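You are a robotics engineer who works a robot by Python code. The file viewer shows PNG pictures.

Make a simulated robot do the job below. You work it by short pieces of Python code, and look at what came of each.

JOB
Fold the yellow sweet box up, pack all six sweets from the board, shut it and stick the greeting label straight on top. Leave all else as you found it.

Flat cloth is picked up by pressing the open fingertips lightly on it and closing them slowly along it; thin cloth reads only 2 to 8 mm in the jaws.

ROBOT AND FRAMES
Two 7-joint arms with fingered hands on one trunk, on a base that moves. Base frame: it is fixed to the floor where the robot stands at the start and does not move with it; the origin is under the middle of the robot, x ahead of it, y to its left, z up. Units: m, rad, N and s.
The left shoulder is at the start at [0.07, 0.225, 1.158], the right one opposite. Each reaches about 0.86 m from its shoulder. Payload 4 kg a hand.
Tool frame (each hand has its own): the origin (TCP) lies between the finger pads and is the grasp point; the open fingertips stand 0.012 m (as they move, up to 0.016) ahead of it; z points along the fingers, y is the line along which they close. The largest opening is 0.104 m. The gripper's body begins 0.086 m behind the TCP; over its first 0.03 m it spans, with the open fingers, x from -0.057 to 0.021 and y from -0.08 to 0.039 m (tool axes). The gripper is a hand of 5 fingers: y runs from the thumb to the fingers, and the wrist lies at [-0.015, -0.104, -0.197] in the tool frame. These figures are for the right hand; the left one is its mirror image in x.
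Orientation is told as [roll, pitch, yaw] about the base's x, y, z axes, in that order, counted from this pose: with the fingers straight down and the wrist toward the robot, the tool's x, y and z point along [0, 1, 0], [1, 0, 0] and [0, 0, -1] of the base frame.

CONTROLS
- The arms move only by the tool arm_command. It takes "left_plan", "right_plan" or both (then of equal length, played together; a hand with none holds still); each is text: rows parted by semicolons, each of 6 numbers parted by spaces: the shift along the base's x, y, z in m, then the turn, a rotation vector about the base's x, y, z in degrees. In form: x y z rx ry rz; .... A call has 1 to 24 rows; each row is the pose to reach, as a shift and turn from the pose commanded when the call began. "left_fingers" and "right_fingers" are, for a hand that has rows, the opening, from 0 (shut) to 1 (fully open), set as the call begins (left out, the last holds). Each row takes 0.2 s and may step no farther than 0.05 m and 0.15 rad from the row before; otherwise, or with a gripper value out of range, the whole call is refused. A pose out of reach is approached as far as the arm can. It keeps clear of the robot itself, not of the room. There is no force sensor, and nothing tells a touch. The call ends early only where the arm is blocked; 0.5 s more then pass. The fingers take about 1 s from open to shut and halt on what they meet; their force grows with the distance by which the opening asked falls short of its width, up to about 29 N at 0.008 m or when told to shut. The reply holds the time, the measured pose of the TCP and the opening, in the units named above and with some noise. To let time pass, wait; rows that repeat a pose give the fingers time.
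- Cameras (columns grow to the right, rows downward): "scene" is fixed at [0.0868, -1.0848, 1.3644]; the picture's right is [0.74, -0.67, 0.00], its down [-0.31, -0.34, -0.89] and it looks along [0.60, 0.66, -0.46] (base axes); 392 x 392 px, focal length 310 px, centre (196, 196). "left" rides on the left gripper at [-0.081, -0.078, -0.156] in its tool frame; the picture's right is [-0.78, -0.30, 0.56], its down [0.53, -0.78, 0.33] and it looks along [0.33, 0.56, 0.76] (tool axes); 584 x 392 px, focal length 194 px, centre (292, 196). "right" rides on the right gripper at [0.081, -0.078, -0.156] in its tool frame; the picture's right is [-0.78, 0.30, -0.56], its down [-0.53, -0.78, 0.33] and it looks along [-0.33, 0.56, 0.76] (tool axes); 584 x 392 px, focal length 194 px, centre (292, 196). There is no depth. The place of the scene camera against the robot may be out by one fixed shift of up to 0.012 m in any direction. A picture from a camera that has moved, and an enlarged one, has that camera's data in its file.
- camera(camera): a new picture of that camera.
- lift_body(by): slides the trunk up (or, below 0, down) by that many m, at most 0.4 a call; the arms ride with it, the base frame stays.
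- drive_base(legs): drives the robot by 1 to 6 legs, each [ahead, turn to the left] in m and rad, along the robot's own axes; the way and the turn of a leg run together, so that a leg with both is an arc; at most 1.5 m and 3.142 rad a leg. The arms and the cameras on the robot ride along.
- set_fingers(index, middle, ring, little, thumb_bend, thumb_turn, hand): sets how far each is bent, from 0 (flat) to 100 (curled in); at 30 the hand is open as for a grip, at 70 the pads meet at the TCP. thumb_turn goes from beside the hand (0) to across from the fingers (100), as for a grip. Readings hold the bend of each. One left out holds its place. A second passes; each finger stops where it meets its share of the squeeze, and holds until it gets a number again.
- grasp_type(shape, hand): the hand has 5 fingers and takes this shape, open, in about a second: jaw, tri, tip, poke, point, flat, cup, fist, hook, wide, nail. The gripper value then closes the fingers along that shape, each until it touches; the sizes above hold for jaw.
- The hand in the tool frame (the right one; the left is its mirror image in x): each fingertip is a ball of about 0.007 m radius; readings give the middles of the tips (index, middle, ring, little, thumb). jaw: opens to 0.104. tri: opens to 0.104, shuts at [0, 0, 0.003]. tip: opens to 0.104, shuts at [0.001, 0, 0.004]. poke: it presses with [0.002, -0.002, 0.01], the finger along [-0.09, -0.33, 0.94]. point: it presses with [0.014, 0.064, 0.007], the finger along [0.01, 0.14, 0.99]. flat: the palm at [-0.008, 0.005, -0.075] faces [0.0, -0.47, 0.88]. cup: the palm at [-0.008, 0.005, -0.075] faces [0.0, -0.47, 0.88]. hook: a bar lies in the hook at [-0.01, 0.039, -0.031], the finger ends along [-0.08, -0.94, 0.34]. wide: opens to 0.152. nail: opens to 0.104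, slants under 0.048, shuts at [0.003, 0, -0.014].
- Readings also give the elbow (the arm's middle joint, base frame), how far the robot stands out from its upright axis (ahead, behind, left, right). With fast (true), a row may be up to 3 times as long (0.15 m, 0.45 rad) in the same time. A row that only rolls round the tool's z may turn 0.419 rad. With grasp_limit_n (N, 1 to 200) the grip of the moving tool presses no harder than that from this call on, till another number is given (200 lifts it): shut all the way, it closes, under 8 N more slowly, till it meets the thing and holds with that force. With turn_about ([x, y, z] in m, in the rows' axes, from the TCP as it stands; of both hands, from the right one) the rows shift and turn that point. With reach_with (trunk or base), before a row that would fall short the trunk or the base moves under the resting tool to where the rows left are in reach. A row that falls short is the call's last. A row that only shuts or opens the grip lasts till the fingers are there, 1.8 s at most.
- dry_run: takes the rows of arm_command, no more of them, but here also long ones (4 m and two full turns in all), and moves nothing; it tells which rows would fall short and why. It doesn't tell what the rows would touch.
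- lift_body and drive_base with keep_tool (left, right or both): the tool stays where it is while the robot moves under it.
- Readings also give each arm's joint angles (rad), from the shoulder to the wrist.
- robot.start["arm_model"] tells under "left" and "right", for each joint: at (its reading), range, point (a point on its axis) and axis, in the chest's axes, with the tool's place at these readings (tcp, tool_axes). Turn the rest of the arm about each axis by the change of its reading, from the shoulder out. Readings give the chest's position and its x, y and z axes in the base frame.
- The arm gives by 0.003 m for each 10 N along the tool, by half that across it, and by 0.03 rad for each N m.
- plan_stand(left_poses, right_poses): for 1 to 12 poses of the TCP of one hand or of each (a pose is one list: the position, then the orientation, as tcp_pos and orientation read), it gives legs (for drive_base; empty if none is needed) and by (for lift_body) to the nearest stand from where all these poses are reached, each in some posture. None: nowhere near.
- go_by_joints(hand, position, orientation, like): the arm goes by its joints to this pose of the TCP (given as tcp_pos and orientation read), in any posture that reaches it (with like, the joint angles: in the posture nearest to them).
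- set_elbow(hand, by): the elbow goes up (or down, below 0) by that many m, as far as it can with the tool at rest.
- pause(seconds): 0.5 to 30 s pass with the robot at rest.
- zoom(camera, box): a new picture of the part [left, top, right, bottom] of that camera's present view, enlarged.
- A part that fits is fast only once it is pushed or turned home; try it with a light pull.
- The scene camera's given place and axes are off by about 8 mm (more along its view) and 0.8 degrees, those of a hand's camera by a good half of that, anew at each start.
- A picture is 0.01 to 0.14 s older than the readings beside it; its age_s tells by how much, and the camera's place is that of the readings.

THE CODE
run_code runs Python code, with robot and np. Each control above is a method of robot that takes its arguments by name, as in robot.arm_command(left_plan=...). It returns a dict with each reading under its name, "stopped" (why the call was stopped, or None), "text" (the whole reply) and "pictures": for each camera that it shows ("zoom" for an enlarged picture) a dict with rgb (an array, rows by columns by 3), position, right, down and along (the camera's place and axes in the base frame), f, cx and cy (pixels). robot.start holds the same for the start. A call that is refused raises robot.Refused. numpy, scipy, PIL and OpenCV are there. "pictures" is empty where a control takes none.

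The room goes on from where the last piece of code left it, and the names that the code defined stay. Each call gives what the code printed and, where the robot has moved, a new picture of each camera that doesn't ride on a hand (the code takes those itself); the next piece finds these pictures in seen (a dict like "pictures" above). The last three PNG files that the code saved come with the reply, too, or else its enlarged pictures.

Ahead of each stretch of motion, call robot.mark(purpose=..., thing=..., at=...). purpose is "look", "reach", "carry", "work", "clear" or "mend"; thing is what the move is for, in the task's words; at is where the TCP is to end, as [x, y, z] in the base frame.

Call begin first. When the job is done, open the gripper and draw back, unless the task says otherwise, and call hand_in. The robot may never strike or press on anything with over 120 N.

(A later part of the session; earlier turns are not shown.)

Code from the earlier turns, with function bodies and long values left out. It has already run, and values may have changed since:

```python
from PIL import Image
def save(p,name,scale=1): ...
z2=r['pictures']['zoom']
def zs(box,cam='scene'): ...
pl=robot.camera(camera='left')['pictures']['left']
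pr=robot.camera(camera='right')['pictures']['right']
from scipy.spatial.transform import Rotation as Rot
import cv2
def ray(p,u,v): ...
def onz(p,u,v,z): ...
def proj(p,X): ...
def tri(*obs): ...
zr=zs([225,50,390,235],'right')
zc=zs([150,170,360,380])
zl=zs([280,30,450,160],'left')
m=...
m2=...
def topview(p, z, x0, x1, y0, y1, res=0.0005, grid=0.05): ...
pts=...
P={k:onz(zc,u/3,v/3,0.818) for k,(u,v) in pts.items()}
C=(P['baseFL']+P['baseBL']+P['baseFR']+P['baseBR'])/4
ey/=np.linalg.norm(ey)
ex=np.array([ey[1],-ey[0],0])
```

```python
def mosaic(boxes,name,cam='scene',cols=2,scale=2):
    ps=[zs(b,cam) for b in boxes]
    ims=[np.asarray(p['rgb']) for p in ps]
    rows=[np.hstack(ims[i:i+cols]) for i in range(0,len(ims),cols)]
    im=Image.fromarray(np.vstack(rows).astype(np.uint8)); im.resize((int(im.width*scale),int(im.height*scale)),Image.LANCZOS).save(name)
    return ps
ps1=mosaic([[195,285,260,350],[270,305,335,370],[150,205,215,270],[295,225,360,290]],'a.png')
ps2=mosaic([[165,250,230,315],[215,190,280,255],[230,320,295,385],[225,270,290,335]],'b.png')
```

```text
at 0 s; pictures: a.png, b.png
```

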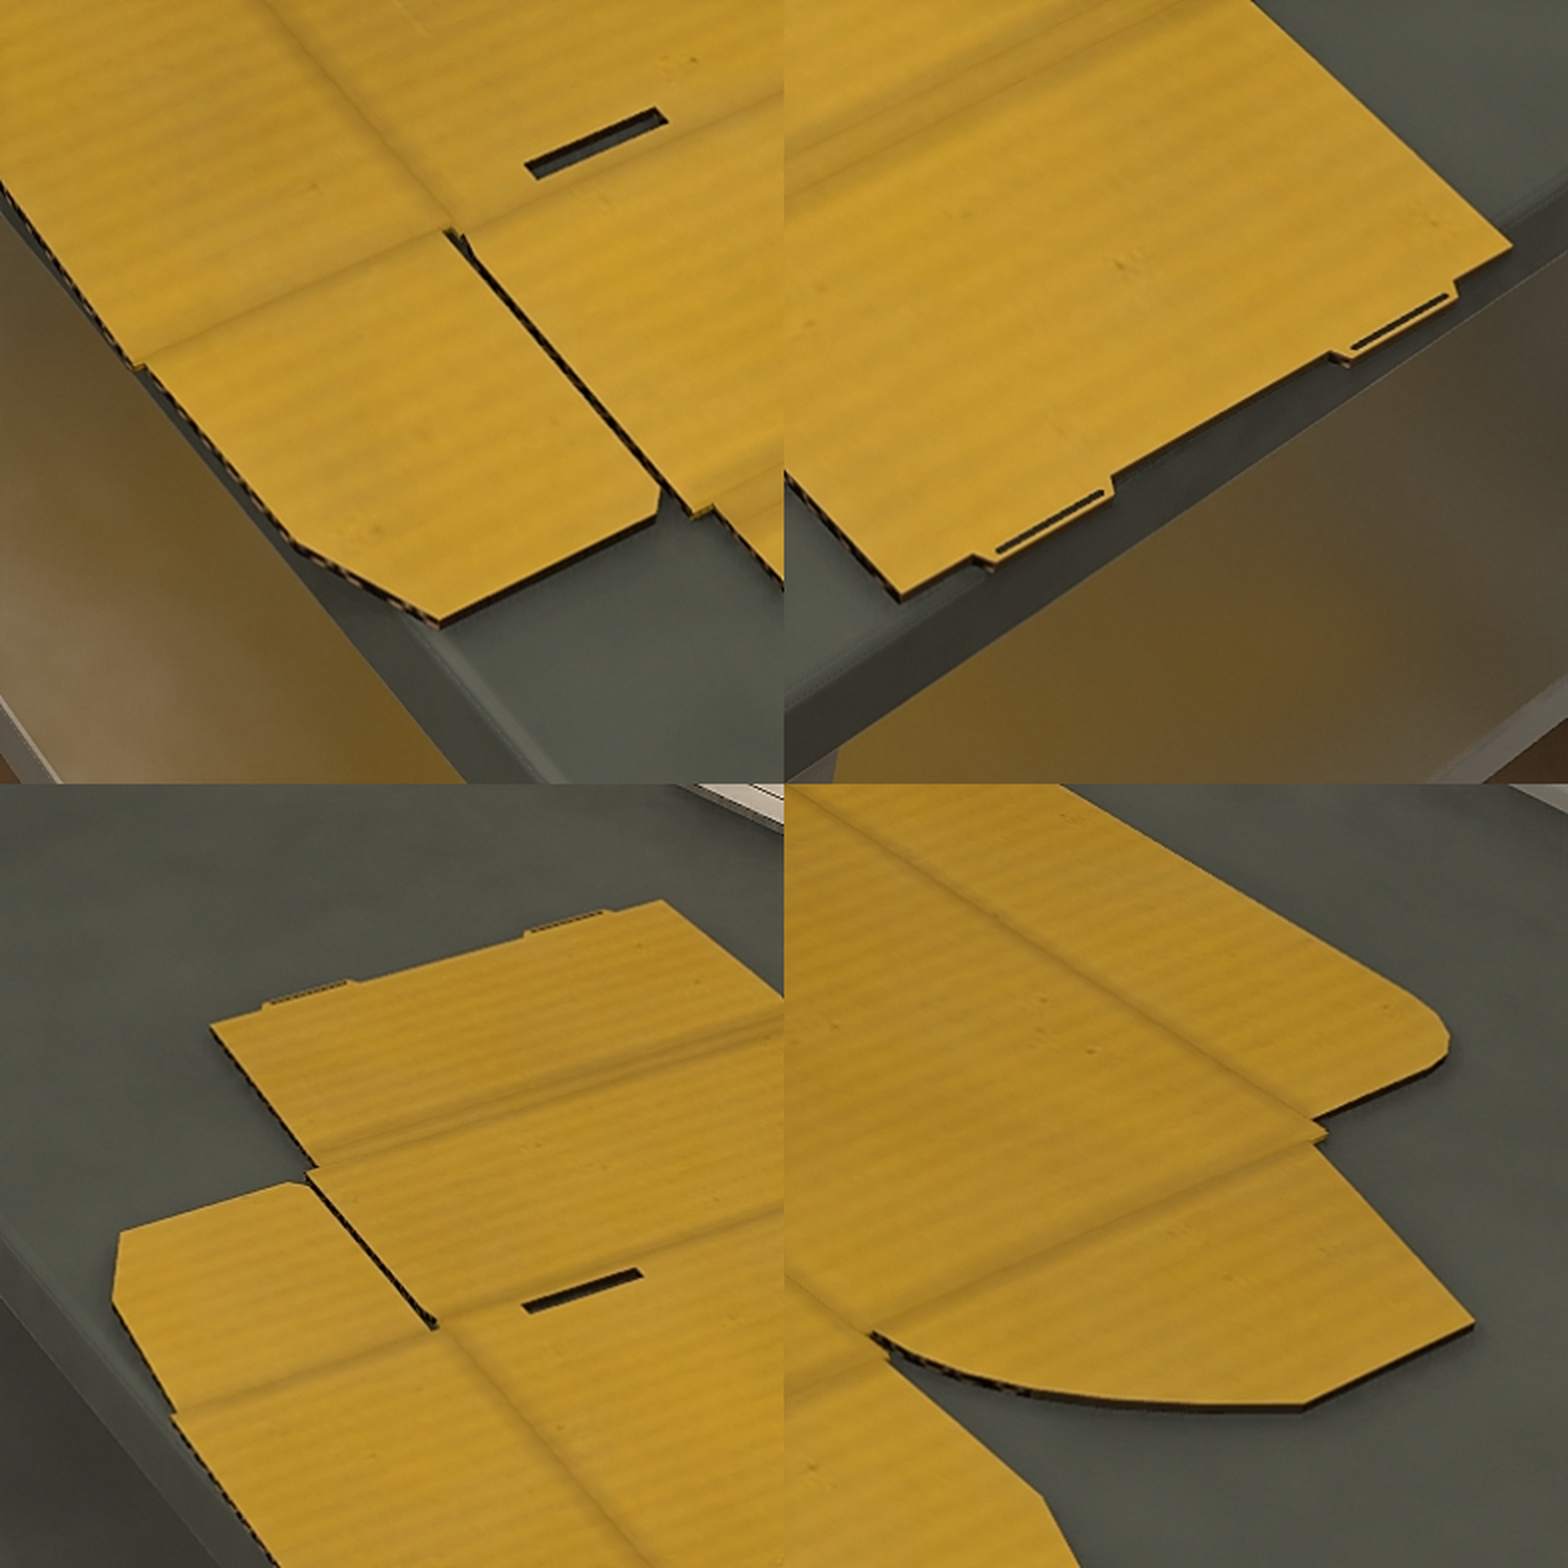

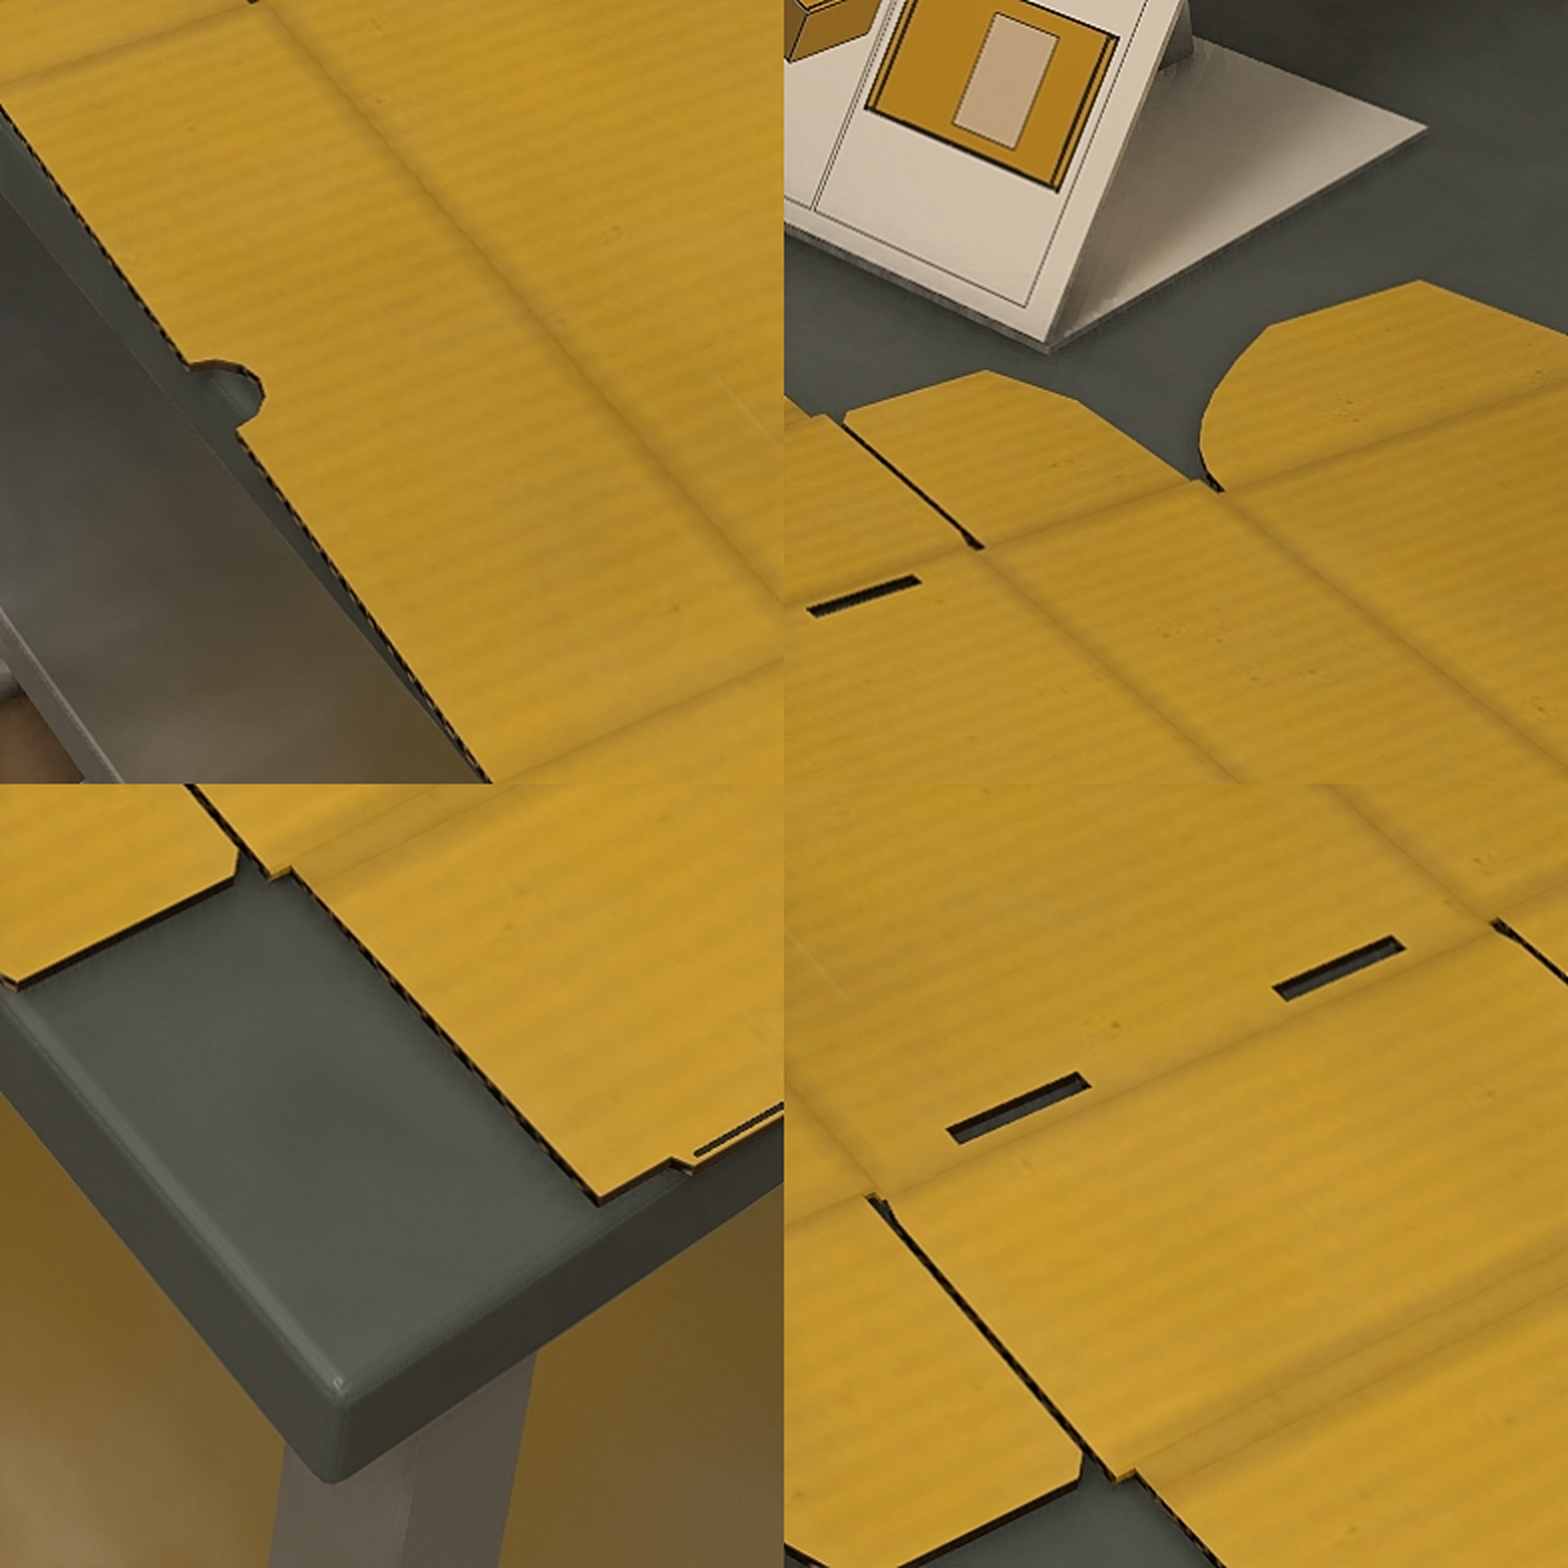

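```python
zh=zs([20,170,135,285]); save(zh,'a.png',3)
zh2=zs([250,140,420,330],'right'); save(zh2,'b.png',2.5)
sc=robot.camera(camera='scene')['pictures']['scene']; save(sc,'c.png',3)
# table edges
for nm,p,uv in [('front1',pr,(0+225*0,0)),]: pass
T=0.816
print('right cam: back right corner',onz(zr,1445/3,553/3,T),'back edge',onz(zr,1000/3,5/3,T),'right edge',onz(zr,1405/3,760/3,T),'front edge',onz(zr,0,57/3,T),onz(zr,560/3,577/3,T))
print('left cam: front left',onz(pl,617/2,440/2,T),'back left',onz(pl,558/2,177/2,T),'front',onz(pl,1168/2,228/2,T),'back',onz(pl,775/2,2/2,T))
print('scene: front left',onz(sc,76,154,T),'corner',onz(zc,603/3,1122/3,T))
```

```text
right cam: back right corner [ 1.0419 -1.011   0.816 ] back edge [ 1.1207 -0.5343  0.816 ] right edge [ 0.7899 -0.968   0.816 ] front edge [ 0.5216 -0.2776  0.816 ] [ 0.489  -0.4945  0.816 ]
left cam: front left [0.6572 0.5234 0.816 ] back left [1.2389 0.4255 0.816 ] front [0.5667 0.04   0.816 ] back [ 1.1688 -0.0059  0.816 ]
scene: front left [0.664  0.4914 0.816 ] corner [ 0.4152 -0.8928  0.816 ]
at 0 s; pictures: a.png, b.png, c.png
```

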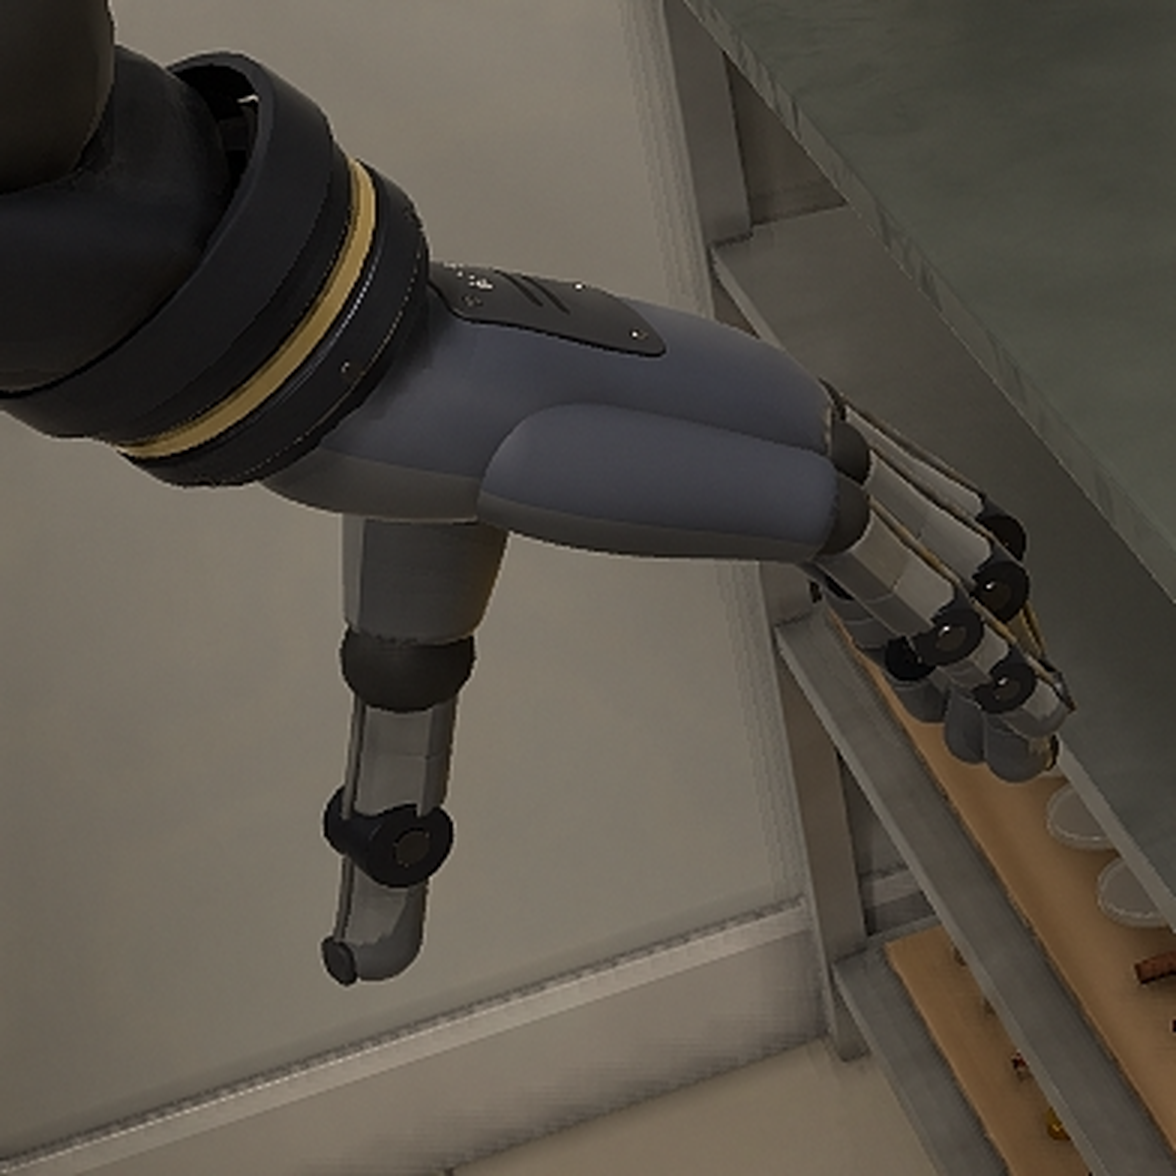

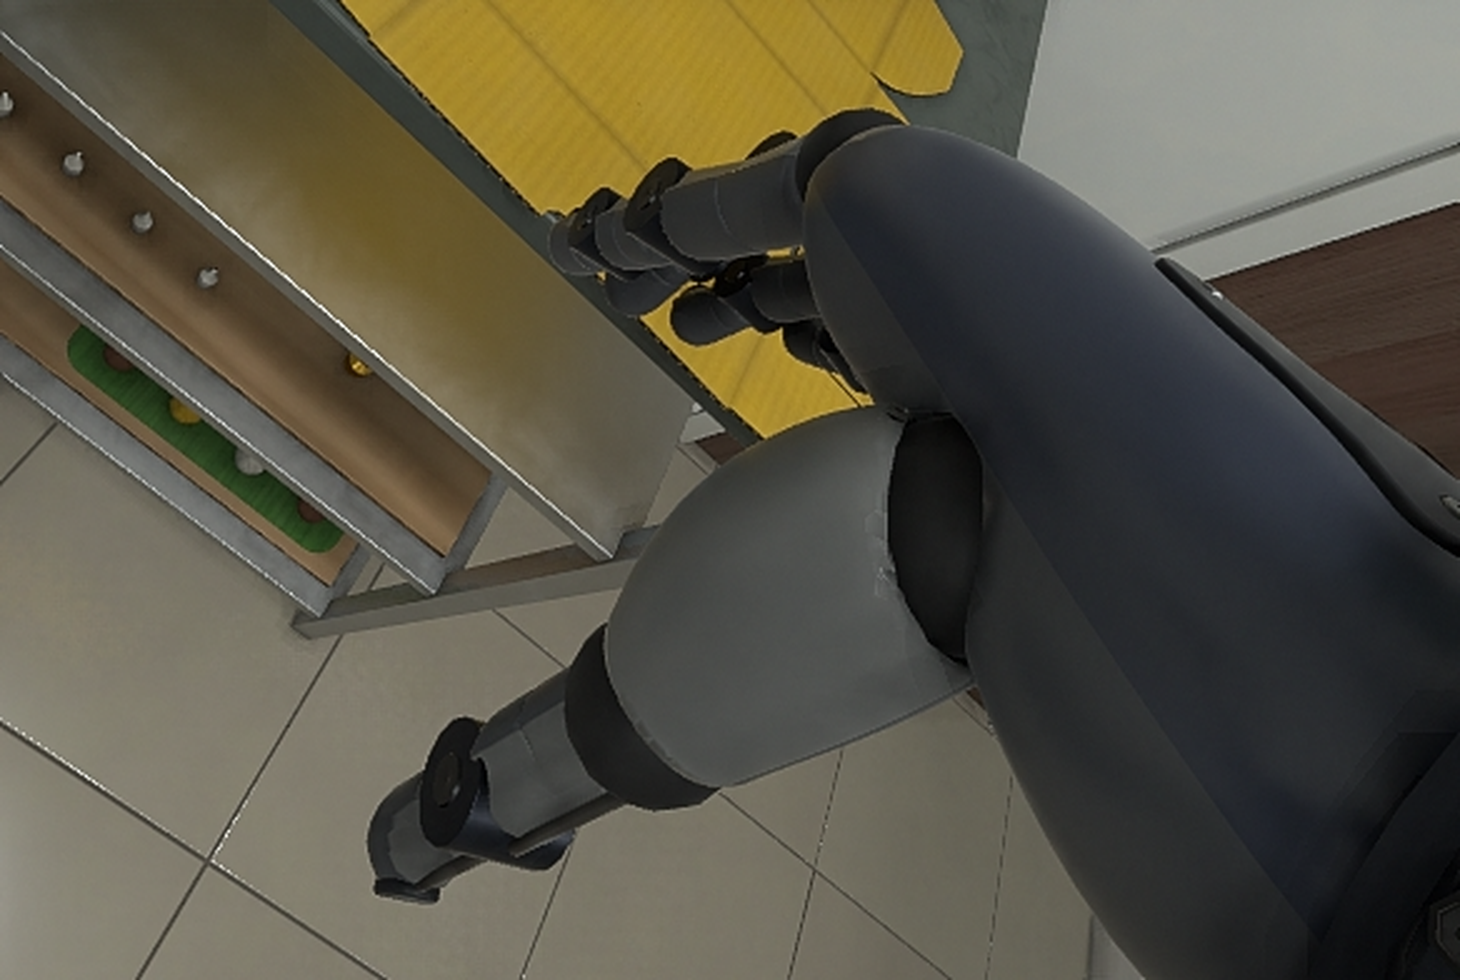

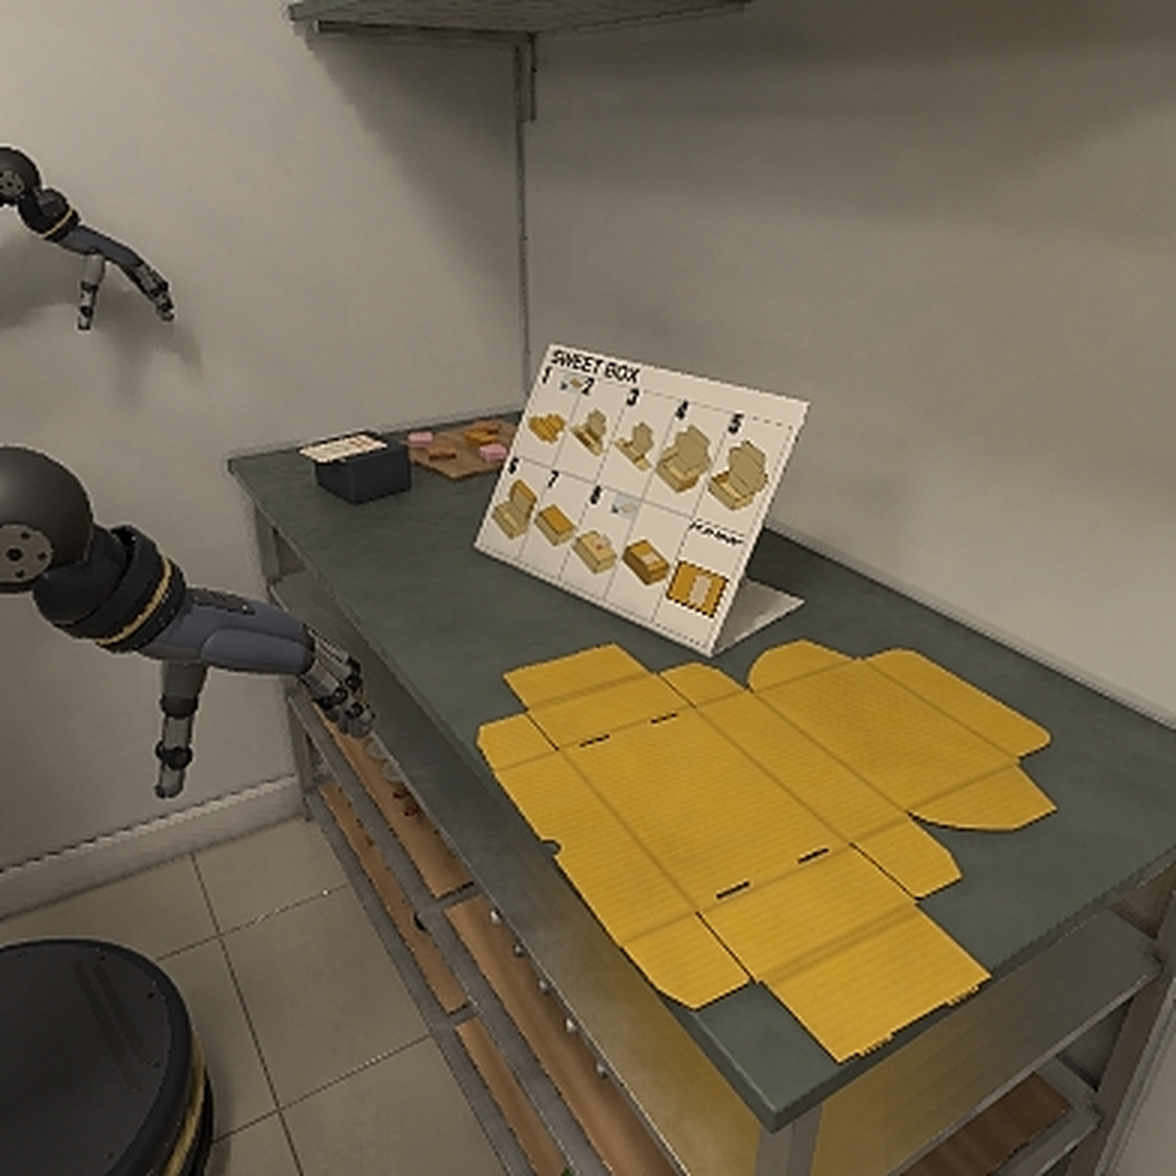

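```python
R0=np.array([[0,1,0],[1,0,0],[0,0,-1.]]).T   # columns: tool x,y,z
def Rof(o): return Rot.from_euler('xyz',o).as_matrix()@R0
def oof(R): return Rot.from_matrix(R@R0.T).as_euler('xyz')
st=robot.start
pR=np.array(st['right_tcp_pos']); RR=Rof(st['right_orientation'])
def tool_on_x(p,u,v,xt,pT,RT,off=np.zeros(3)):
    o,d=ray(p,u,v); o=RT.T@(o+off-pT); d=RT.T@d
    return o+d*(xt-o[0])/d[0]
for nm,uv,xt in [('thumbtip',(378,938),0),('thumbIP',(392,835),0),('thumbMCP',(408,660),0),('thumb base',(428,520),0),('littleMCP',(825,515),-0.04),('littlePIP',(945,630),-0.042),('littleDIP',(1000,682),-0.043),('littletip',(1038,708),-0.043),('ringMCP',(835,450),-0.027),('ringPIP',(995,590),-0.028),('ringtip',(1020,748),-0.028),('midtip',(978,732),-0.011),('indtip',(930,690),0.006),('wristball',(0,150),-0.015),('ring gold top',(360,170),-0.015),('ring gold bot',(125,452),-0.015)]:
    print(nm,tool_on_x(zh,uv[0]/3,uv[1]/3,xt,pR,RR))
print('hand cam')
for nm,uv,xt in [('thumbtip',(408,838),0),('thumbIP',(462,795),0),('thumbMCP',(645,715),0),('thumb CMC',(930,540),0),('indtip',(583,243),0.006),('indDIP',(618,228),0.006),('indPIP',(675,212),0.006),('indMCP',(855,180),0.007),('midtip',(637,288),-0.011),('ringtip',(700,317),-0.028),('littletip',(812,340),-0.043)]:
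    print(nm,tool_on_x(zh2,uv[0]/2.5,uv[1]/2.5,xt,pR,RR))
ft=np.array(st['right_fingertips'])
print(proj(zh2,pR+ft@RR.T)*2.5); print(proj(zh,pR+ft@RR.T)*3)
print(proj(pr,[0.087,-1.085,0])*2,proj(pr,[0.087,-1.085,0.5])*2)
```

```text
thumbtip [ 0.     -0.0518  0.0055]
thumbIP [ 0.     -0.0451 -0.015 ]
thumbMCP [ 0.     -0.0352 -0.0494]
thumb base [ 0.     -0.0263 -0.0757]
littleMCP [-0.04    0.0302 -0.0716]
littlePIP [-0.042   0.049  -0.0389]
littleDIP [-0.043   0.0582 -0.0232]
littletip [-0.043   0.0653 -0.0136]
ringMCP [-0.027   0.0395 -0.076 ]
ringPIP [-0.028   0.0669 -0.0334]
ringtip [-0.028   0.0675  0.0051]
midtip [-0.011   0.0669  0.0099]
indtip [0.006  0.0654 0.0074]
wristball [-0.015  -0.0788 -0.1712]
ring gold top [-0.015  -0.0283 -0.1515]
ring gold bot [-0.015  -0.0735 -0.1153]
hand cam
thumbtip [ 0.     -0.0625 -0.0046]
thumbIP [ 0.     -0.0558 -0.016 ]
thumbMCP [ 0.     -0.0446 -0.0523]
thumb CMC [ 0.    -0.027 -0.091]
indtip [ 0.006   0.0499 -0.0078]
indDIP [ 0.006   0.0479 -0.0198]
indPIP [ 0.006   0.0427 -0.0379]
indMCP [ 0.007   0.0253 -0.0805]
midtip [-0.011   0.0505 -0.0056]
ringtip [-0.028   0.0534 -0.0069]
littletip [-0.043   0.0498 -0.0261]
[[562.9373 238.4055]
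 [618.1022 269.109 ]
 [682.7795 308.7911]
 [790.5421 324.3154]
 [389.7394 816.6695]]
[[894.5899 691.3399]
 [944.4583 721.485 ]
 [976.7586 745.0903]
 [997.1211 703.7687]
 [328.7922 943.5391]]
[512.3263 688.0137] [638.2754 763.0891]
at 0 s; pictures: none, as the robot has not moved
```

```python
from scipy.optimize import least_squares
from scipy.spatial.transform import Slerp
AM=robot.start['arm_model']
def unit(v): v=np.asarray(v,float); return v/np.linalg.norm(v)
def rv(axis,deg): return Rot.from_rotvec(unit(axis)*np.radians(deg)).as_matrix()
def fk(h,q):
    m=AM[h]; R=np.eye(3); t=np.zeros(3); pts=[]
    for i in range(7):
        p=np.array(m['point'][i]); pts.append(R@p+t)
        Ri=Rot.from_rotvec(unit(m['axis'][i])*(q[i]-m['at'][i])).as_matrix()
        t=R@(p-Ri@p)+t; R=R@Ri
    return R@np.array(m['tcp'])+t, R@np.array(m['tool_axes']).T, np.array(pts)
def ik(h,p,R,chest,q0=None,wq=0.02):
    cp,cR=chest; pl_=cR.T@(p-cp); Rl=cR.T@R
    rg=np.array(AM[h]['range']); q0=np.array(AM[h]['at'] if q0 is None else q0)
    def f(q):
        a,b,_=fk(h,q); return np.r_[(a-pl_)*10,Rot.from_matrix(b@Rl.T).as_rotvec()*2,wq*(q-q0)]
    s=least_squares(f,np.clip(q0,rg[:,0]+0.03,rg[:,1]-0.03),bounds=(rg[:,0]+0.02,rg[:,1]-0.02))
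    a,b,pts=fk(h,s.x)
    return s.x,np.linalg.norm(a-pl_),np.degrees(Rot.from_matrix(b@Rl.T).magnitude()),pts@cR.T+cp
print('base front',[onz(pr,u/2,v/2,z) for (u,v) in [(148,500),(110,420)] for z in (0.1,0.2)])
print('base front L',[onz(pl,1068/2,680/2,z) for z in (0.1,0.2)])
print('scene',[onz(sc,212/3,1100/3,z) for z in (0.1,0.2,0.3)])
TH=np.radians(-10.0); TO=np.array([0.413,-0.895,0.816]); TR=Rot.from_euler('z',TH).as_matrix()
def tw(x): return TO+TR@np.asarray(x,float)
def wt(x): return TR.T@(np.asarray(x,float)-TO)
print('box in table frame',wt(C),'card',wt(P['card']),wt(P['cardL']),'cam',wt(sc['position']))
def frame(a1,b1,a2,b2):
    # rotation taking tool vectors a1,a2 to world vectors b1,b2 (a1 exact)
    def B(x,y): x=unit(x); y=np.asarray(y,float); y=unit(y-x*(x@y)); return np.stack([x,y,np.cross(x,y)],1)
    return B(b1,b2)@B(a1,a2).T
Ff=unit([0,0.88,0.47]); Fn=unit([0,-0.47,0.88]); tipflat=np.array([-0.011,0.106,-0.025])
def chest_at(a,b,z,dh=0): 
    p=tw([a,b,0]); p[2]=z; return p,Rot.from_euler('z',TH+dh).as_matrix()
cb=np.array([0.10,0.085,0])
for stand in [(-0.36,0.12,1.158),(-0.36,0.12,1.08),(-0.36,0.05,1.08)]:
    ch=chest_at(*stand); print(stand)
    q=None
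    for phi in [130,90,45,0]:
        c,s=np.cos(np.radians(phi)),np.sin(np.radians(phi))
        R=TR@frame(Ff,[0,1,0],Fn,[-s,0,c]); tip=tw(cb+[0.078+0.07*c+0.008*s,-0.095,0.07*s-0.008*c])
        q,e,ea,pts=ik('right',tip-R@tipflat,R,ch,q); print('  back',phi,np.round(q,2),round(e,4),round(ea,1),'elbow',wt(pts[3]),'wrist',wt(pts[5]))
    q=None
    for phi in [0,130]:
        c,s=np.cos(np.radians(phi)),np.sin(np.radians(phi))
        R=TR@frame(Ff,[1,0.3,0],Fn,[0,0,-1]); tip=tw(cb+[-0.078-0.055*c,-0.02,0.055*s])
        q,e,ea,pts=ik('right',tip-R@tipflat,R,ch,q); print('  front',phi,np.round(q,2),round(e,4),round(ea,1),'elbow',wt(pts[3]),'wrist',wt(pts[5]))
```

```text
base front [array([ 0.186 , -0.2003,  0.1   ]), array([ 0.1855, -0.2267,  0.2   ]), array([ 0.2795, -0.0653,  0.1   ]), array([ 0.27  , -0.1046,  0.2   ])]
base front L [array([0.1729, 0.1931, 0.1   ]), array([0.196 , 0.2071, 0.2   ])]
scene [array([ 0.2607, -0.0897,  0.1   ]), array([ 0.247 , -0.1684,  0.2   ]), array([ 0.2332, -0.2471,  0.3   ])]
box in table frame [0.1455 0.2629 0.002 ] card [0.3082 0.4422 0.002 ] [0.211  0.8449 0.002 ] cam [-0.2883 -0.2436  0.5484]
(-0.36, 0.12, 1.158)
  back 130 [ 0.51  0.44 -0.13  1.13  1.75 -1.99 -0.71] 0.0001 0.0 elbow [-0.1269 -0.2444  0.0906] wrist [ 0.1821 -0.2768  0.0897]
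  back 90 [ 0.89  0.53 -0.91  0.64  2.45 -1.99 -0.33] 0.0002 0.1 elbow [-0.0541 -0.2586  0.1688] wrist [ 0.2386 -0.2768  0.0662]
  back 45 [ 0.93  0.43 -1.07  0.35  2.84 -1.99  0.37] 0.0197 6.3 elbow [-0.0372 -0.2265  0.1672] wrist [ 0.2316 -0.2803  0.021 ]
  back 0 [ 0.87  0.31 -0.84  0.13  2.83 -1.89  1.11] 0.0242 7.2 elbow [-0.0374 -0.192   0.1474] wrist [ 0.2    -0.2737 -0.0355]
  front 0 [-1.09 -0.14 -0.27  2.29  0.72 -0.19 -1.1 ] 0.0 0.0 elbow [-0.5705 -0.0532  0.1748] wrist [-0.2873 -0.0156  0.0529]
  front 130 [-0.84 -0.38 -0.19  2.37  0.38 -0.58 -0.88] 0.0 0.0 elbow [-0.5041  0.0214  0.1241] wrist [-0.197  -0.0155  0.095 ]
(-0.36, 0.12, 1.08)
  back 130 [ 0.55  0.49 -0.11  1.31  1.88 -1.99 -0.48] 0.0001 0.0 elbow [-0.1213 -0.2593  0.0253] wrist [ 0.1821 -0.2768  0.0897]
  back 90 [ 0.8   0.55 -0.51  0.93  2.3  -1.99  0.01] 0.0 0.0 elbow [-0.0715 -0.269   0.078 ] wrist [ 0.2388 -0.2768  0.066 ]
  back 45 [ 1.    0.48 -0.99  0.49  2.84 -1.99  0.53] 0.0042 1.5 elbow [-0.0313 -0.2416  0.1103] wrist [ 0.2593 -0.2775  0.0064]
  back 0 [ 0.98  0.32 -0.83  0.13  2.84 -1.96  1.2 ] 0.0035 1.0 elbow [-0.0183 -0.1935  0.0979] wrist [ 0.2374 -0.2763 -0.0579]
  front 0 [-1.13  0.01 -0.44  2.49 -0.39 -0.25 -0.01] 0.0075 1.8 elbow [-0.5812 -0.1011  0.1074] wrist [-0.2915 -0.011   0.0405]
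  front 130 [-0.72 -0.08 -0.45  2.49 -0.29 -0.63 -0.09] 0.0226 3.9 elbow [-0.494  -0.0712  0.0061] wrist [-0.1975 -0.0003  0.0659]
(-0.36, 0.05, 1.08)
  back 130 [ 0.52  0.29 -0.04  1.41  1.71 -1.99 -0.38] 0.0 0.0 elbow [-0.1151 -0.2682 -0.0004] wrist [ 0.1821 -0.2768  0.0897]
  back 90 [ 0.71  0.32 -0.2   1.05  2.01 -1.99  0.17] 0.0 0.0 elbow [-0.0705 -0.2734  0.0374] wrist [ 0.2388 -0.2768  0.066 ]
  back 45 [ 0.85  0.23 -0.22  0.59  2.16 -1.99  0.71] 0.0 0.0 elbow [-0.0351 -0.2473  0.0664] wrist [ 0.2677 -0.2768  0.0037]
  back 0 [ 0.81  0.21 -0.19  0.44  2.25 -1.8   1.32] 0.0 0.0 elbow [-0.0413 -0.2387  0.0559] wrist [ 0.2441 -0.2768 -0.0608]
  front 0 [-1.13 -0.16 -0.64  2.42 -0.6  -0.3  -0.04] 0.0002 0.1 elbow [-0.5766 -0.1116  0.1118] wrist [-0.287  -0.0159  0.0529]
  front 130 [-0.75 -0.27 -0.64  2.47 -0.45 -0.73 -0.2 ] 0.0 0.0 elbow [-0.4938 -0.074   0.0241] wrist [-0.197  -0.0154  0.095 ]
at 0 s; pictures: none, as the robot has not moved
```

```python
r=robot.camera(camera='left'); print(r.keys()); print(r['text'])
S=dict(robot.start)   # latest readings
cmd={h:(np.array(S[h+'_tcp_pos']),Rof(S[h+'_orientation'])) for h in ('left','right')}
def meas(h): return np.array(S[h+'_tcp_pos']),Rof(S[h+'_orientation'])
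def upd(r):
    global S
    S={**S,**{k:v for k,v in r.items() if k!='pictures'}}
    if r.get('stopped'): print('STOPPED',r['stopped'])
    return r
def sync(*hs):
    for h in hs or ('left','right'): cmd[h]=meas(h)
def ang(Ra,Rb): return Rot.from_matrix(Rb@Ra.T).magnitude()
def sample(start,wps,dp=0.04,da=0.13,n=None,ease=True,smooth=0):
    # dense polyline through waypoints, resampled by cost
    ps=[start[0]]+[np.asarray(w[0],float) for w in wps]; Rs=[start[1]]+[w[1] for w in wps]
    cost=[max(np.linalg.norm(ps[i+1]-ps[i])/(wps[i][2] if len(wps[i])>2 else dp),ang(Rs[i],Rs[i+1])/da,1e-4) for i in range(len(wps))]
    cs=np.r_[0,np.cumsum(cost)]; tot=cs[-1]
    nn=max(int(np.ceil(tot+(1 if ease and tot>2.5 else 0))),1)
    if n is None: n=nn
    if ease and n>3:
        w=np.ones(n); w[0]=w[-1]=0.5; t=np.cumsum(w)/w.sum()*tot
    else: t=np.arange(1,n+1)/n*tot
    t=np.minimum(t,tot)
    sl=Slerp(cs,Rot.from_matrix(np.array(Rs))); ps=np.array(ps)
    return [(np.array([np.interp(x,cs,ps[:,k]) for k in range(3)]),sl(x).as_matrix()) for x in t]
def rows(start,poses):
    return '; '.join(' '.join('%.4f'%x for x in p-start[0])+' '+' '.join('%.3f'%x for x in np.degrees(Rot.from_matrix(R@start[1].T).as_rotvec())) for p,R in poses)
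def plan(left=None,right=None,**kw):
    W={h:w for h,w in (('left',left),('right',right)) if w is not None}
    n=max(len(sample(cmd[h],w,**kw)) for h,w in W.items())
    return {h:sample(cmd[h],w,n=n,**kw) for h,w in W.items()}
def dry(pl_):
    n=len(next(iter(pl_.values()))); idx=np.unique(np.round(np.linspace(0,n-1,min(n,24))).astype(int))
    r=robot.dry_run(**{h+'_plan':rows(cmd[h],[ps[i] for i in idx]) for h,ps in pl_.items()}); print('dry(%d rows):'%n,r['text'][:900]); return r
def run(pl_,lf=None,rf=None,**kw):
    n=len(next(iter(pl_.values()))); k=int(np.ceil(n/24)); cuts=np.round(np.linspace(0,n,k+1)).astype(int)
    for a,b in zip(cuts[:-1],cuts[1:]):
        args={h+'_plan':rows(cmd[h],ps[a:b]) for h,ps in pl_.items()}
        if a==0 and lf is not None: args['left_fingers']=lf
        if a==0 and rf is not None: args['right_fingers']=rf
        r=upd(robot.arm_command(**args,**kw))
        for h,ps in pl_.items(): cmd[h]=ps[b-1]
        if r.get('stopped'):
            print(r['text']); break
    for h in pl_:
        p,R=meas(h); print(h,'T',wt(p),'err mm',np.round((TR.T@(p-cmd[h][0]))*1000,1),'deg',np.round(np.degrees(ang(R,cmd[h][1])),2),'w',S[h+'_gripper_width'],'q',np.round(S[h+'_joint angles'],2))
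    return r
def Rz(d): return rv([0,0,1],d)
def Rx(d): return rv([1,0,0],d)
def Ry(d): return rv([0,1,0],d)
# check holder poses in own IK
ch=chest_at(-0.37,0.09,1.11,np.radians(5))
for nm,p,R in [('start',[0.165,0.283,0.011],Rz(-70)@R0),('end',[0.12,0.105,0.011],Rz(-66)@R0)]:
    q,e,ea,pts=ik('left',tw(p),TR@R,ch); print(nm,np.round(q,2),e,ea,wt(pts[3]),wt(pts[5]))
q=None
for phi in [130,90,45,0]:
    c,s=np.cos(np.radians(phi)),np.sin(np.radians(phi))
    R=TR@frame(Ff,[0,1,0],Fn,[-s,0,c]); tip=tw(cb+[0.078+0.07*c+0.008*s,-0.095,0.07*s-0.008*c])
    q,e,ea,pts=ik('right',tip-R@tipflat,R,ch,q); print('  back',phi,np.round(q,2),round(e,4),round(ea,1),'elbow',wt(pts[3]),'wrist',wt(pts[5]))
q=None
for phi in [0,130]:
    c,s=np.cos(np.radians(phi)),np.sin(np.radians(phi))
    R=TR@frame(Ff,[1,1,0],Fn,[0,0,-1]); tip=tw(cb+[-0.078-0.055*c,-0.04,0.055*s])
    q,e,ea,pts=ik('right',tip-R@tipflat,R,ch,q); print('  front',phi,np.round(q,2),round(e,4),round(ea,1),'elbow',wt(pts[3]),'wrist',wt(pts[5]))
pl0=plan(left=[(np.array([0.44,0.20,1.03]),Rz(-50)@R0)],right=[(np.array([0.36,-0.22,1.00]),Rz(45)@Ry(-25)@R0)])
dry(pl0)
```

```text
dict_keys(['stopped', 'text', 'taken', 'pictures'])
taken
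start [ 0.84  0.63 -0.73  1.6   1.38 -1.38 -0.67] 1.948256104836037e-05 0.008403702266331704 [-0.1225  0.5225  0.1227] [0.1433 0.3863 0.2082]
end [ 0.9   0.37 -0.98  1.78  1.07 -1.3  -0.13] 1.433804981170722e-05 0.002889570533788441 [-0.078   0.4469  0.1078] [0.0912 0.2066 0.2082]
  back 130 [ 0.44  0.45  0.02  1.34  1.78 -1.99 -0.51] 0.0 0.0 elbow [-0.1232 -0.2591  0.0347] wrist [ 0.1821 -0.2768  0.0897]
  back 90 [ 0.68  0.53 -0.32  0.96  2.18 -1.99  0.  ] 0.0 0.0 elbow [-0.0714 -0.271   0.0818] wrist [ 0.2388 -0.2768  0.066 ]
  back 45 [ 0.94  0.5  -0.98  0.45  2.84 -1.99  0.45] 0.0026 0.9 elbow [-0.0212 -0.2487  0.1287] wrist [ 0.2627 -0.2774  0.0056]
  back 0 [ 0.92  0.35 -0.8   0.13  2.84 -1.94  1.14] 0.0047 1.4 elbow [-0.0148 -0.2047  0.1133] wrist [ 0.2353 -0.2764 -0.0565]
  front 0 [-0.91  0.02  0.1   2.47  1.07 -0.83 -1.16] 0.0 0.0 elbow [-0.5283 -0.1573  0.0768] wrist [-0.2187 -0.1465  0.0529]
  front 130 [-0.51  0.02  0.13  2.46  0.87 -1.11 -0.8 ] 0.0 0.0 elbow [-0.4231 -0.1501 -0.0035] wrist [-0.1285 -0.1465  0.095 ]
dry(10 rows): right hand would fall short: row 8, 9, 10 (row 8: joint 4 at its end (1 is at the shoulder); short by 0.038 m and 0.087 rad; the last pose is in reach with the trunk moved by 0.1 m; with reach_with the robot looks for a place from which the rows are in reach)
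left fingertips at the last pose, as now bent (base frame): [[0.473, 0.152, 1.029], [0.486, 0.162, 1.028], [0.5, 0.173, 1.032], [0.51, 0.184, 1.051], [0.402, 0.246, 1.03]]
right fingertips at the last pose, as now bent (base frame): [[0.393, -0.177, 1.021], [0.406, -0.189, 1.02], [0.417, -0.202, 1.024], [0.421, -0.219, 1.04], [0.322, -0.257, 0.973]]
at 0 s; pictures: scene
```

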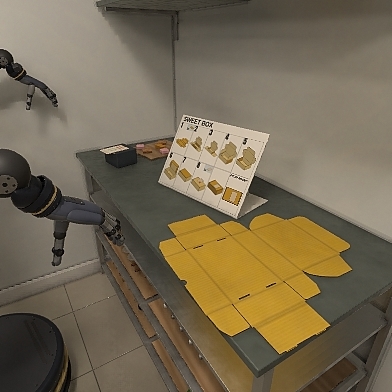

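```python
pl0=plan(left=[(np.array([0.46,0.21,1.02]),Rz(-55)@R0)],right=[(np.array([0.43,-0.26,0.97]),Rz(40)@Ry(-25)@R0)])
r=dry(pl0)
VIEWS=[]
def shot(h,box=None,keep=True):
    p=robot.camera(camera=h)['pictures'][h] if box is None else zs(box,h)
    p=dict(p); p['cam']=h
    if keep: VIEWS.append(p)
    return p
for p,h in ((zr,'right'),(zc,'scene'),(pl,'left'),(zl,'left'),(pr,'right')): p['cam']=h
if 'fall short' not in r['text']:
    robot.mark(purpose='reach',thing='yellow sweet box',at=[0.46,0.21,1.02])
    r=run(pl0); print(r['text'])
    a=shot('left'); b=shot('right'); save(a,'a.png',2); save(b,'b.png',2)
```

```text
dry(10 rows): every row is in reach
left fingertips at the last pose, as now bent (base frame): [[0.488, 0.16, 1.019], [0.503, 0.169, 1.018], [0.517, 0.177, 1.022], [0.528, 0.188, 1.041], [0.426, 0.259, 1.02]]
right fingertips at the last pose, as now bent (base frame): [[0.467, -0.221, 0.991], [0.479, -0.233, 0.99], [0.488, -0.247, 0.994], [0.491, -0.265, 1.01], [0.389, -0.294, 0.943]]
left T [-0.1451  1.0973  0.2055] err mm [0.5 0.9 1.5] deg 0.45 w 0.1035 q [ 0.9   0.98 -0.52  2.09  1.51 -1.5  -0.07]
right T [-0.0951  0.6272  0.1532] err mm [-1.5 -1.1 -0.8] deg 0.36 w 0.1038 q [-0.26  1.    0.38  2.34  1.41 -0.93 -0.23]
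clock: 2.5
left_tcp_pos: [0.4606, 0.2108, 1.0215]
left_orientation: [0.005, 0.001, -0.966]
left_gripper_width: 0.1035
left_shape: jaw
left_bend: [30.0, 30.0, 30.0, 30.0, 30.0, 97.0]
left_fingertips: [[-0.0062, 0.0573, 0.0031], [0.0107, 0.0596, 0.0035], [0.0282, 0.0599, -0.0003], [0.0437, 0.057, -0.0191], [-0.0002, -0.0597, 0.002]]
left_joint angles: [0.901, 0.981, -0.517, 2.087, 1.511, -1.501, -0.073]
left_elbow: [0.2302, 0.4944, 1.0535]
right_tcp_pos: [0.4283, -0.2608, 0.9692]
right_orientation: [-0.003, -0.431, 0.701]
right_gripper_width: 0.1038
right_shape: jaw
right_bend: [30.0, 30.0, 30.0, 30.0, 30.0, 97.0]
right_fingertips: [[0.0052, 0.0573, 0.0035], [-0.0108, 0.06, 0.004], [-0.0279, 0.0584, 0.0], [-0.0432, 0.0568, -0.0188], [0.0004, -0.0601, 0.0024]]
right_joint angles: [-0.262, 0.995, 0.375, 2.337, 1.408, -0.93, -0.23]
right_elbow: [0.0451, -0.5033, 0.9857]
left joints allow a turn about the tool's z of: [2.967, -2.793]
right joints allow a turn about the tool's z of: [0.524, -3.491]
trunk travel left (down, up): [-0.653, 0.287]
robot x, y, heading: [-0.0022, 0.0016, 0.001]
stands out: [0.538, 0.27, 0.575, 0.585]
chest position: [-0.0003, -0.0001, 1.1579]
chest axes: [[1.0, 0.0, 0.0001], [0.0, 1.0, 0.0], [-0.0001, 0.0, 1.0]]
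at 2 s; pictures: scene, a.png, b.png
```

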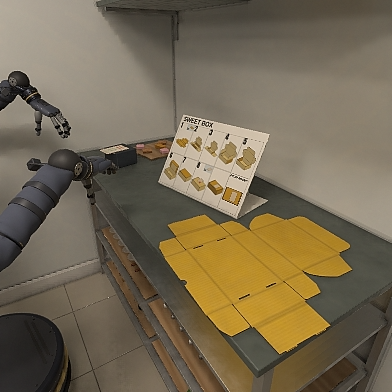

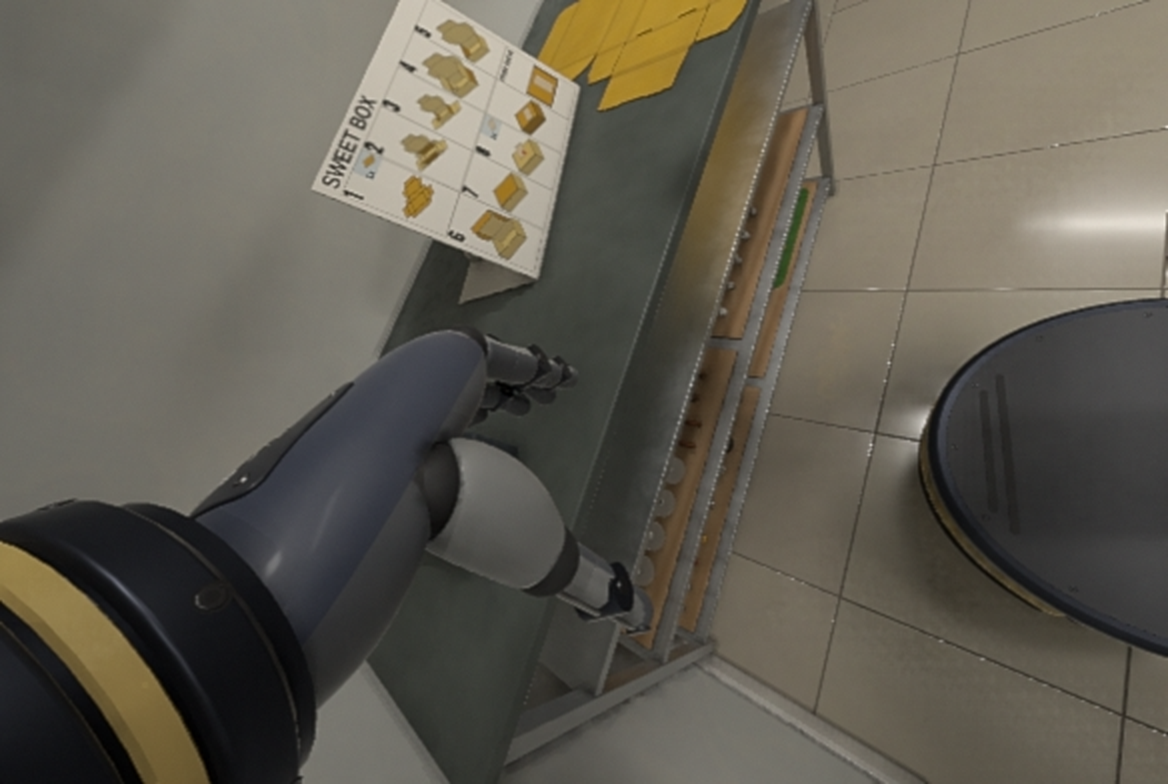

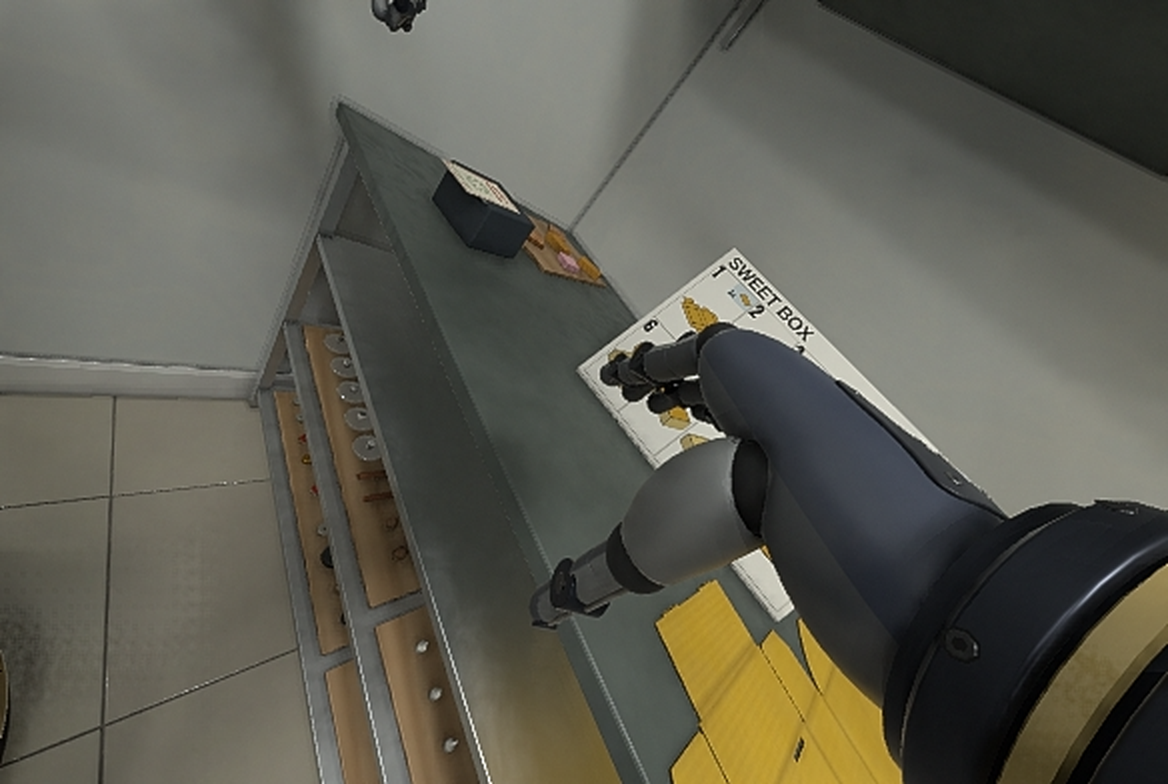

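```python
V1={'l':shot('left',[240,0,390,100]),'l2':shot('left',[150,0,330,160]),'r':shot('right',[300,270,460,392]),'r2':shot('right',[200,60,340,160])}
tgt=tw([-0.365,0.07,0]); print(tgt)
robot.mark(purpose='reach',thing='yellow sweet box',at=[0.52,-0.58,1.02])
r=upd(robot.set_elbow(hand='right',by=-0.13)); print(S['right_elbow'],S['stands out'])
d=np.hypot(tgt[0],tgt[1]); th=np.arctan2(tgt[1],tgt[0]); print(d,th)
r=upd(robot.drive_base(legs=[[0,th],[d,0],[0,-th+np.radians(-2)]])); print(r['text']); sync()
a=shot('left'); b=shot('right'); save(a,'a.png',2); save(b,'b.png',2)
```

```text
[ 0.0657 -0.7627  0.816 ]
[0.1096, -0.3628, 0.8594] [0.539, 0.27, 0.575, 0.439]
0.7655064988920294 -1.484864370421184
clock: 15.2
left_tcp_pos: [0.5394, -0.5699, 1.0213]
left_orientation: [0.001, 0.0, -0.997]
left_gripper_width: 0.1035
left_shape: jaw
left_bend: [30.0, 30.0, 30.0, 30.0, 30.0, 97.0]
left_fingertips: [[-0.0062, 0.0573, 0.0031], [0.0107, 0.0596, 0.0035], [0.0282, 0.0599, -0.0003], [0.0437, 0.057, -0.0191], [-0.0002, -0.0597, 0.002]]
left_joint angles: [0.899, 0.983, -0.515, 2.086, 1.511, -1.499, -0.073]
left_elbow: [0.3208, -0.2823, 1.0518]
right_tcp_pos: [0.4929, -1.0406, 0.9696]
right_orientation: [-0.004, -0.432, 0.664]
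right_gripper_width: 0.1038
right_shape: jaw
right_bend: [30.0, 30.0, 30.0, 30.0, 30.0, 97.0]
right_fingertips: [[0.0052, 0.0573, 0.0035], [-0.0108, 0.06, 0.004], [-0.0279, 0.0584, 0.0], [-0.0432, 0.0568, -0.0188], [0.0004, -0.0601, 0.0024]]
right_joint angles: [0.073, 0.41, 0.475, 2.337, 1.218, -1.576, -0.407]
right_elbow: [0.1674, -1.1351, 0.8618]
trunk travel left (down, up): [-0.654, 0.286]
robot x, y, heading: [0.0709, -0.7657, -0.034]
stands out: [0.539, 0.27, 0.575, 0.44]
chest position: [0.0718, -0.7666, 1.159]
chest axes: [[0.9994, -0.0346, -0.0002], [0.0346, 0.9994, 0.0001], [0.0002, -0.0001, 1.0]]
at 15 s; pictures: scene, a.png, b.png
```

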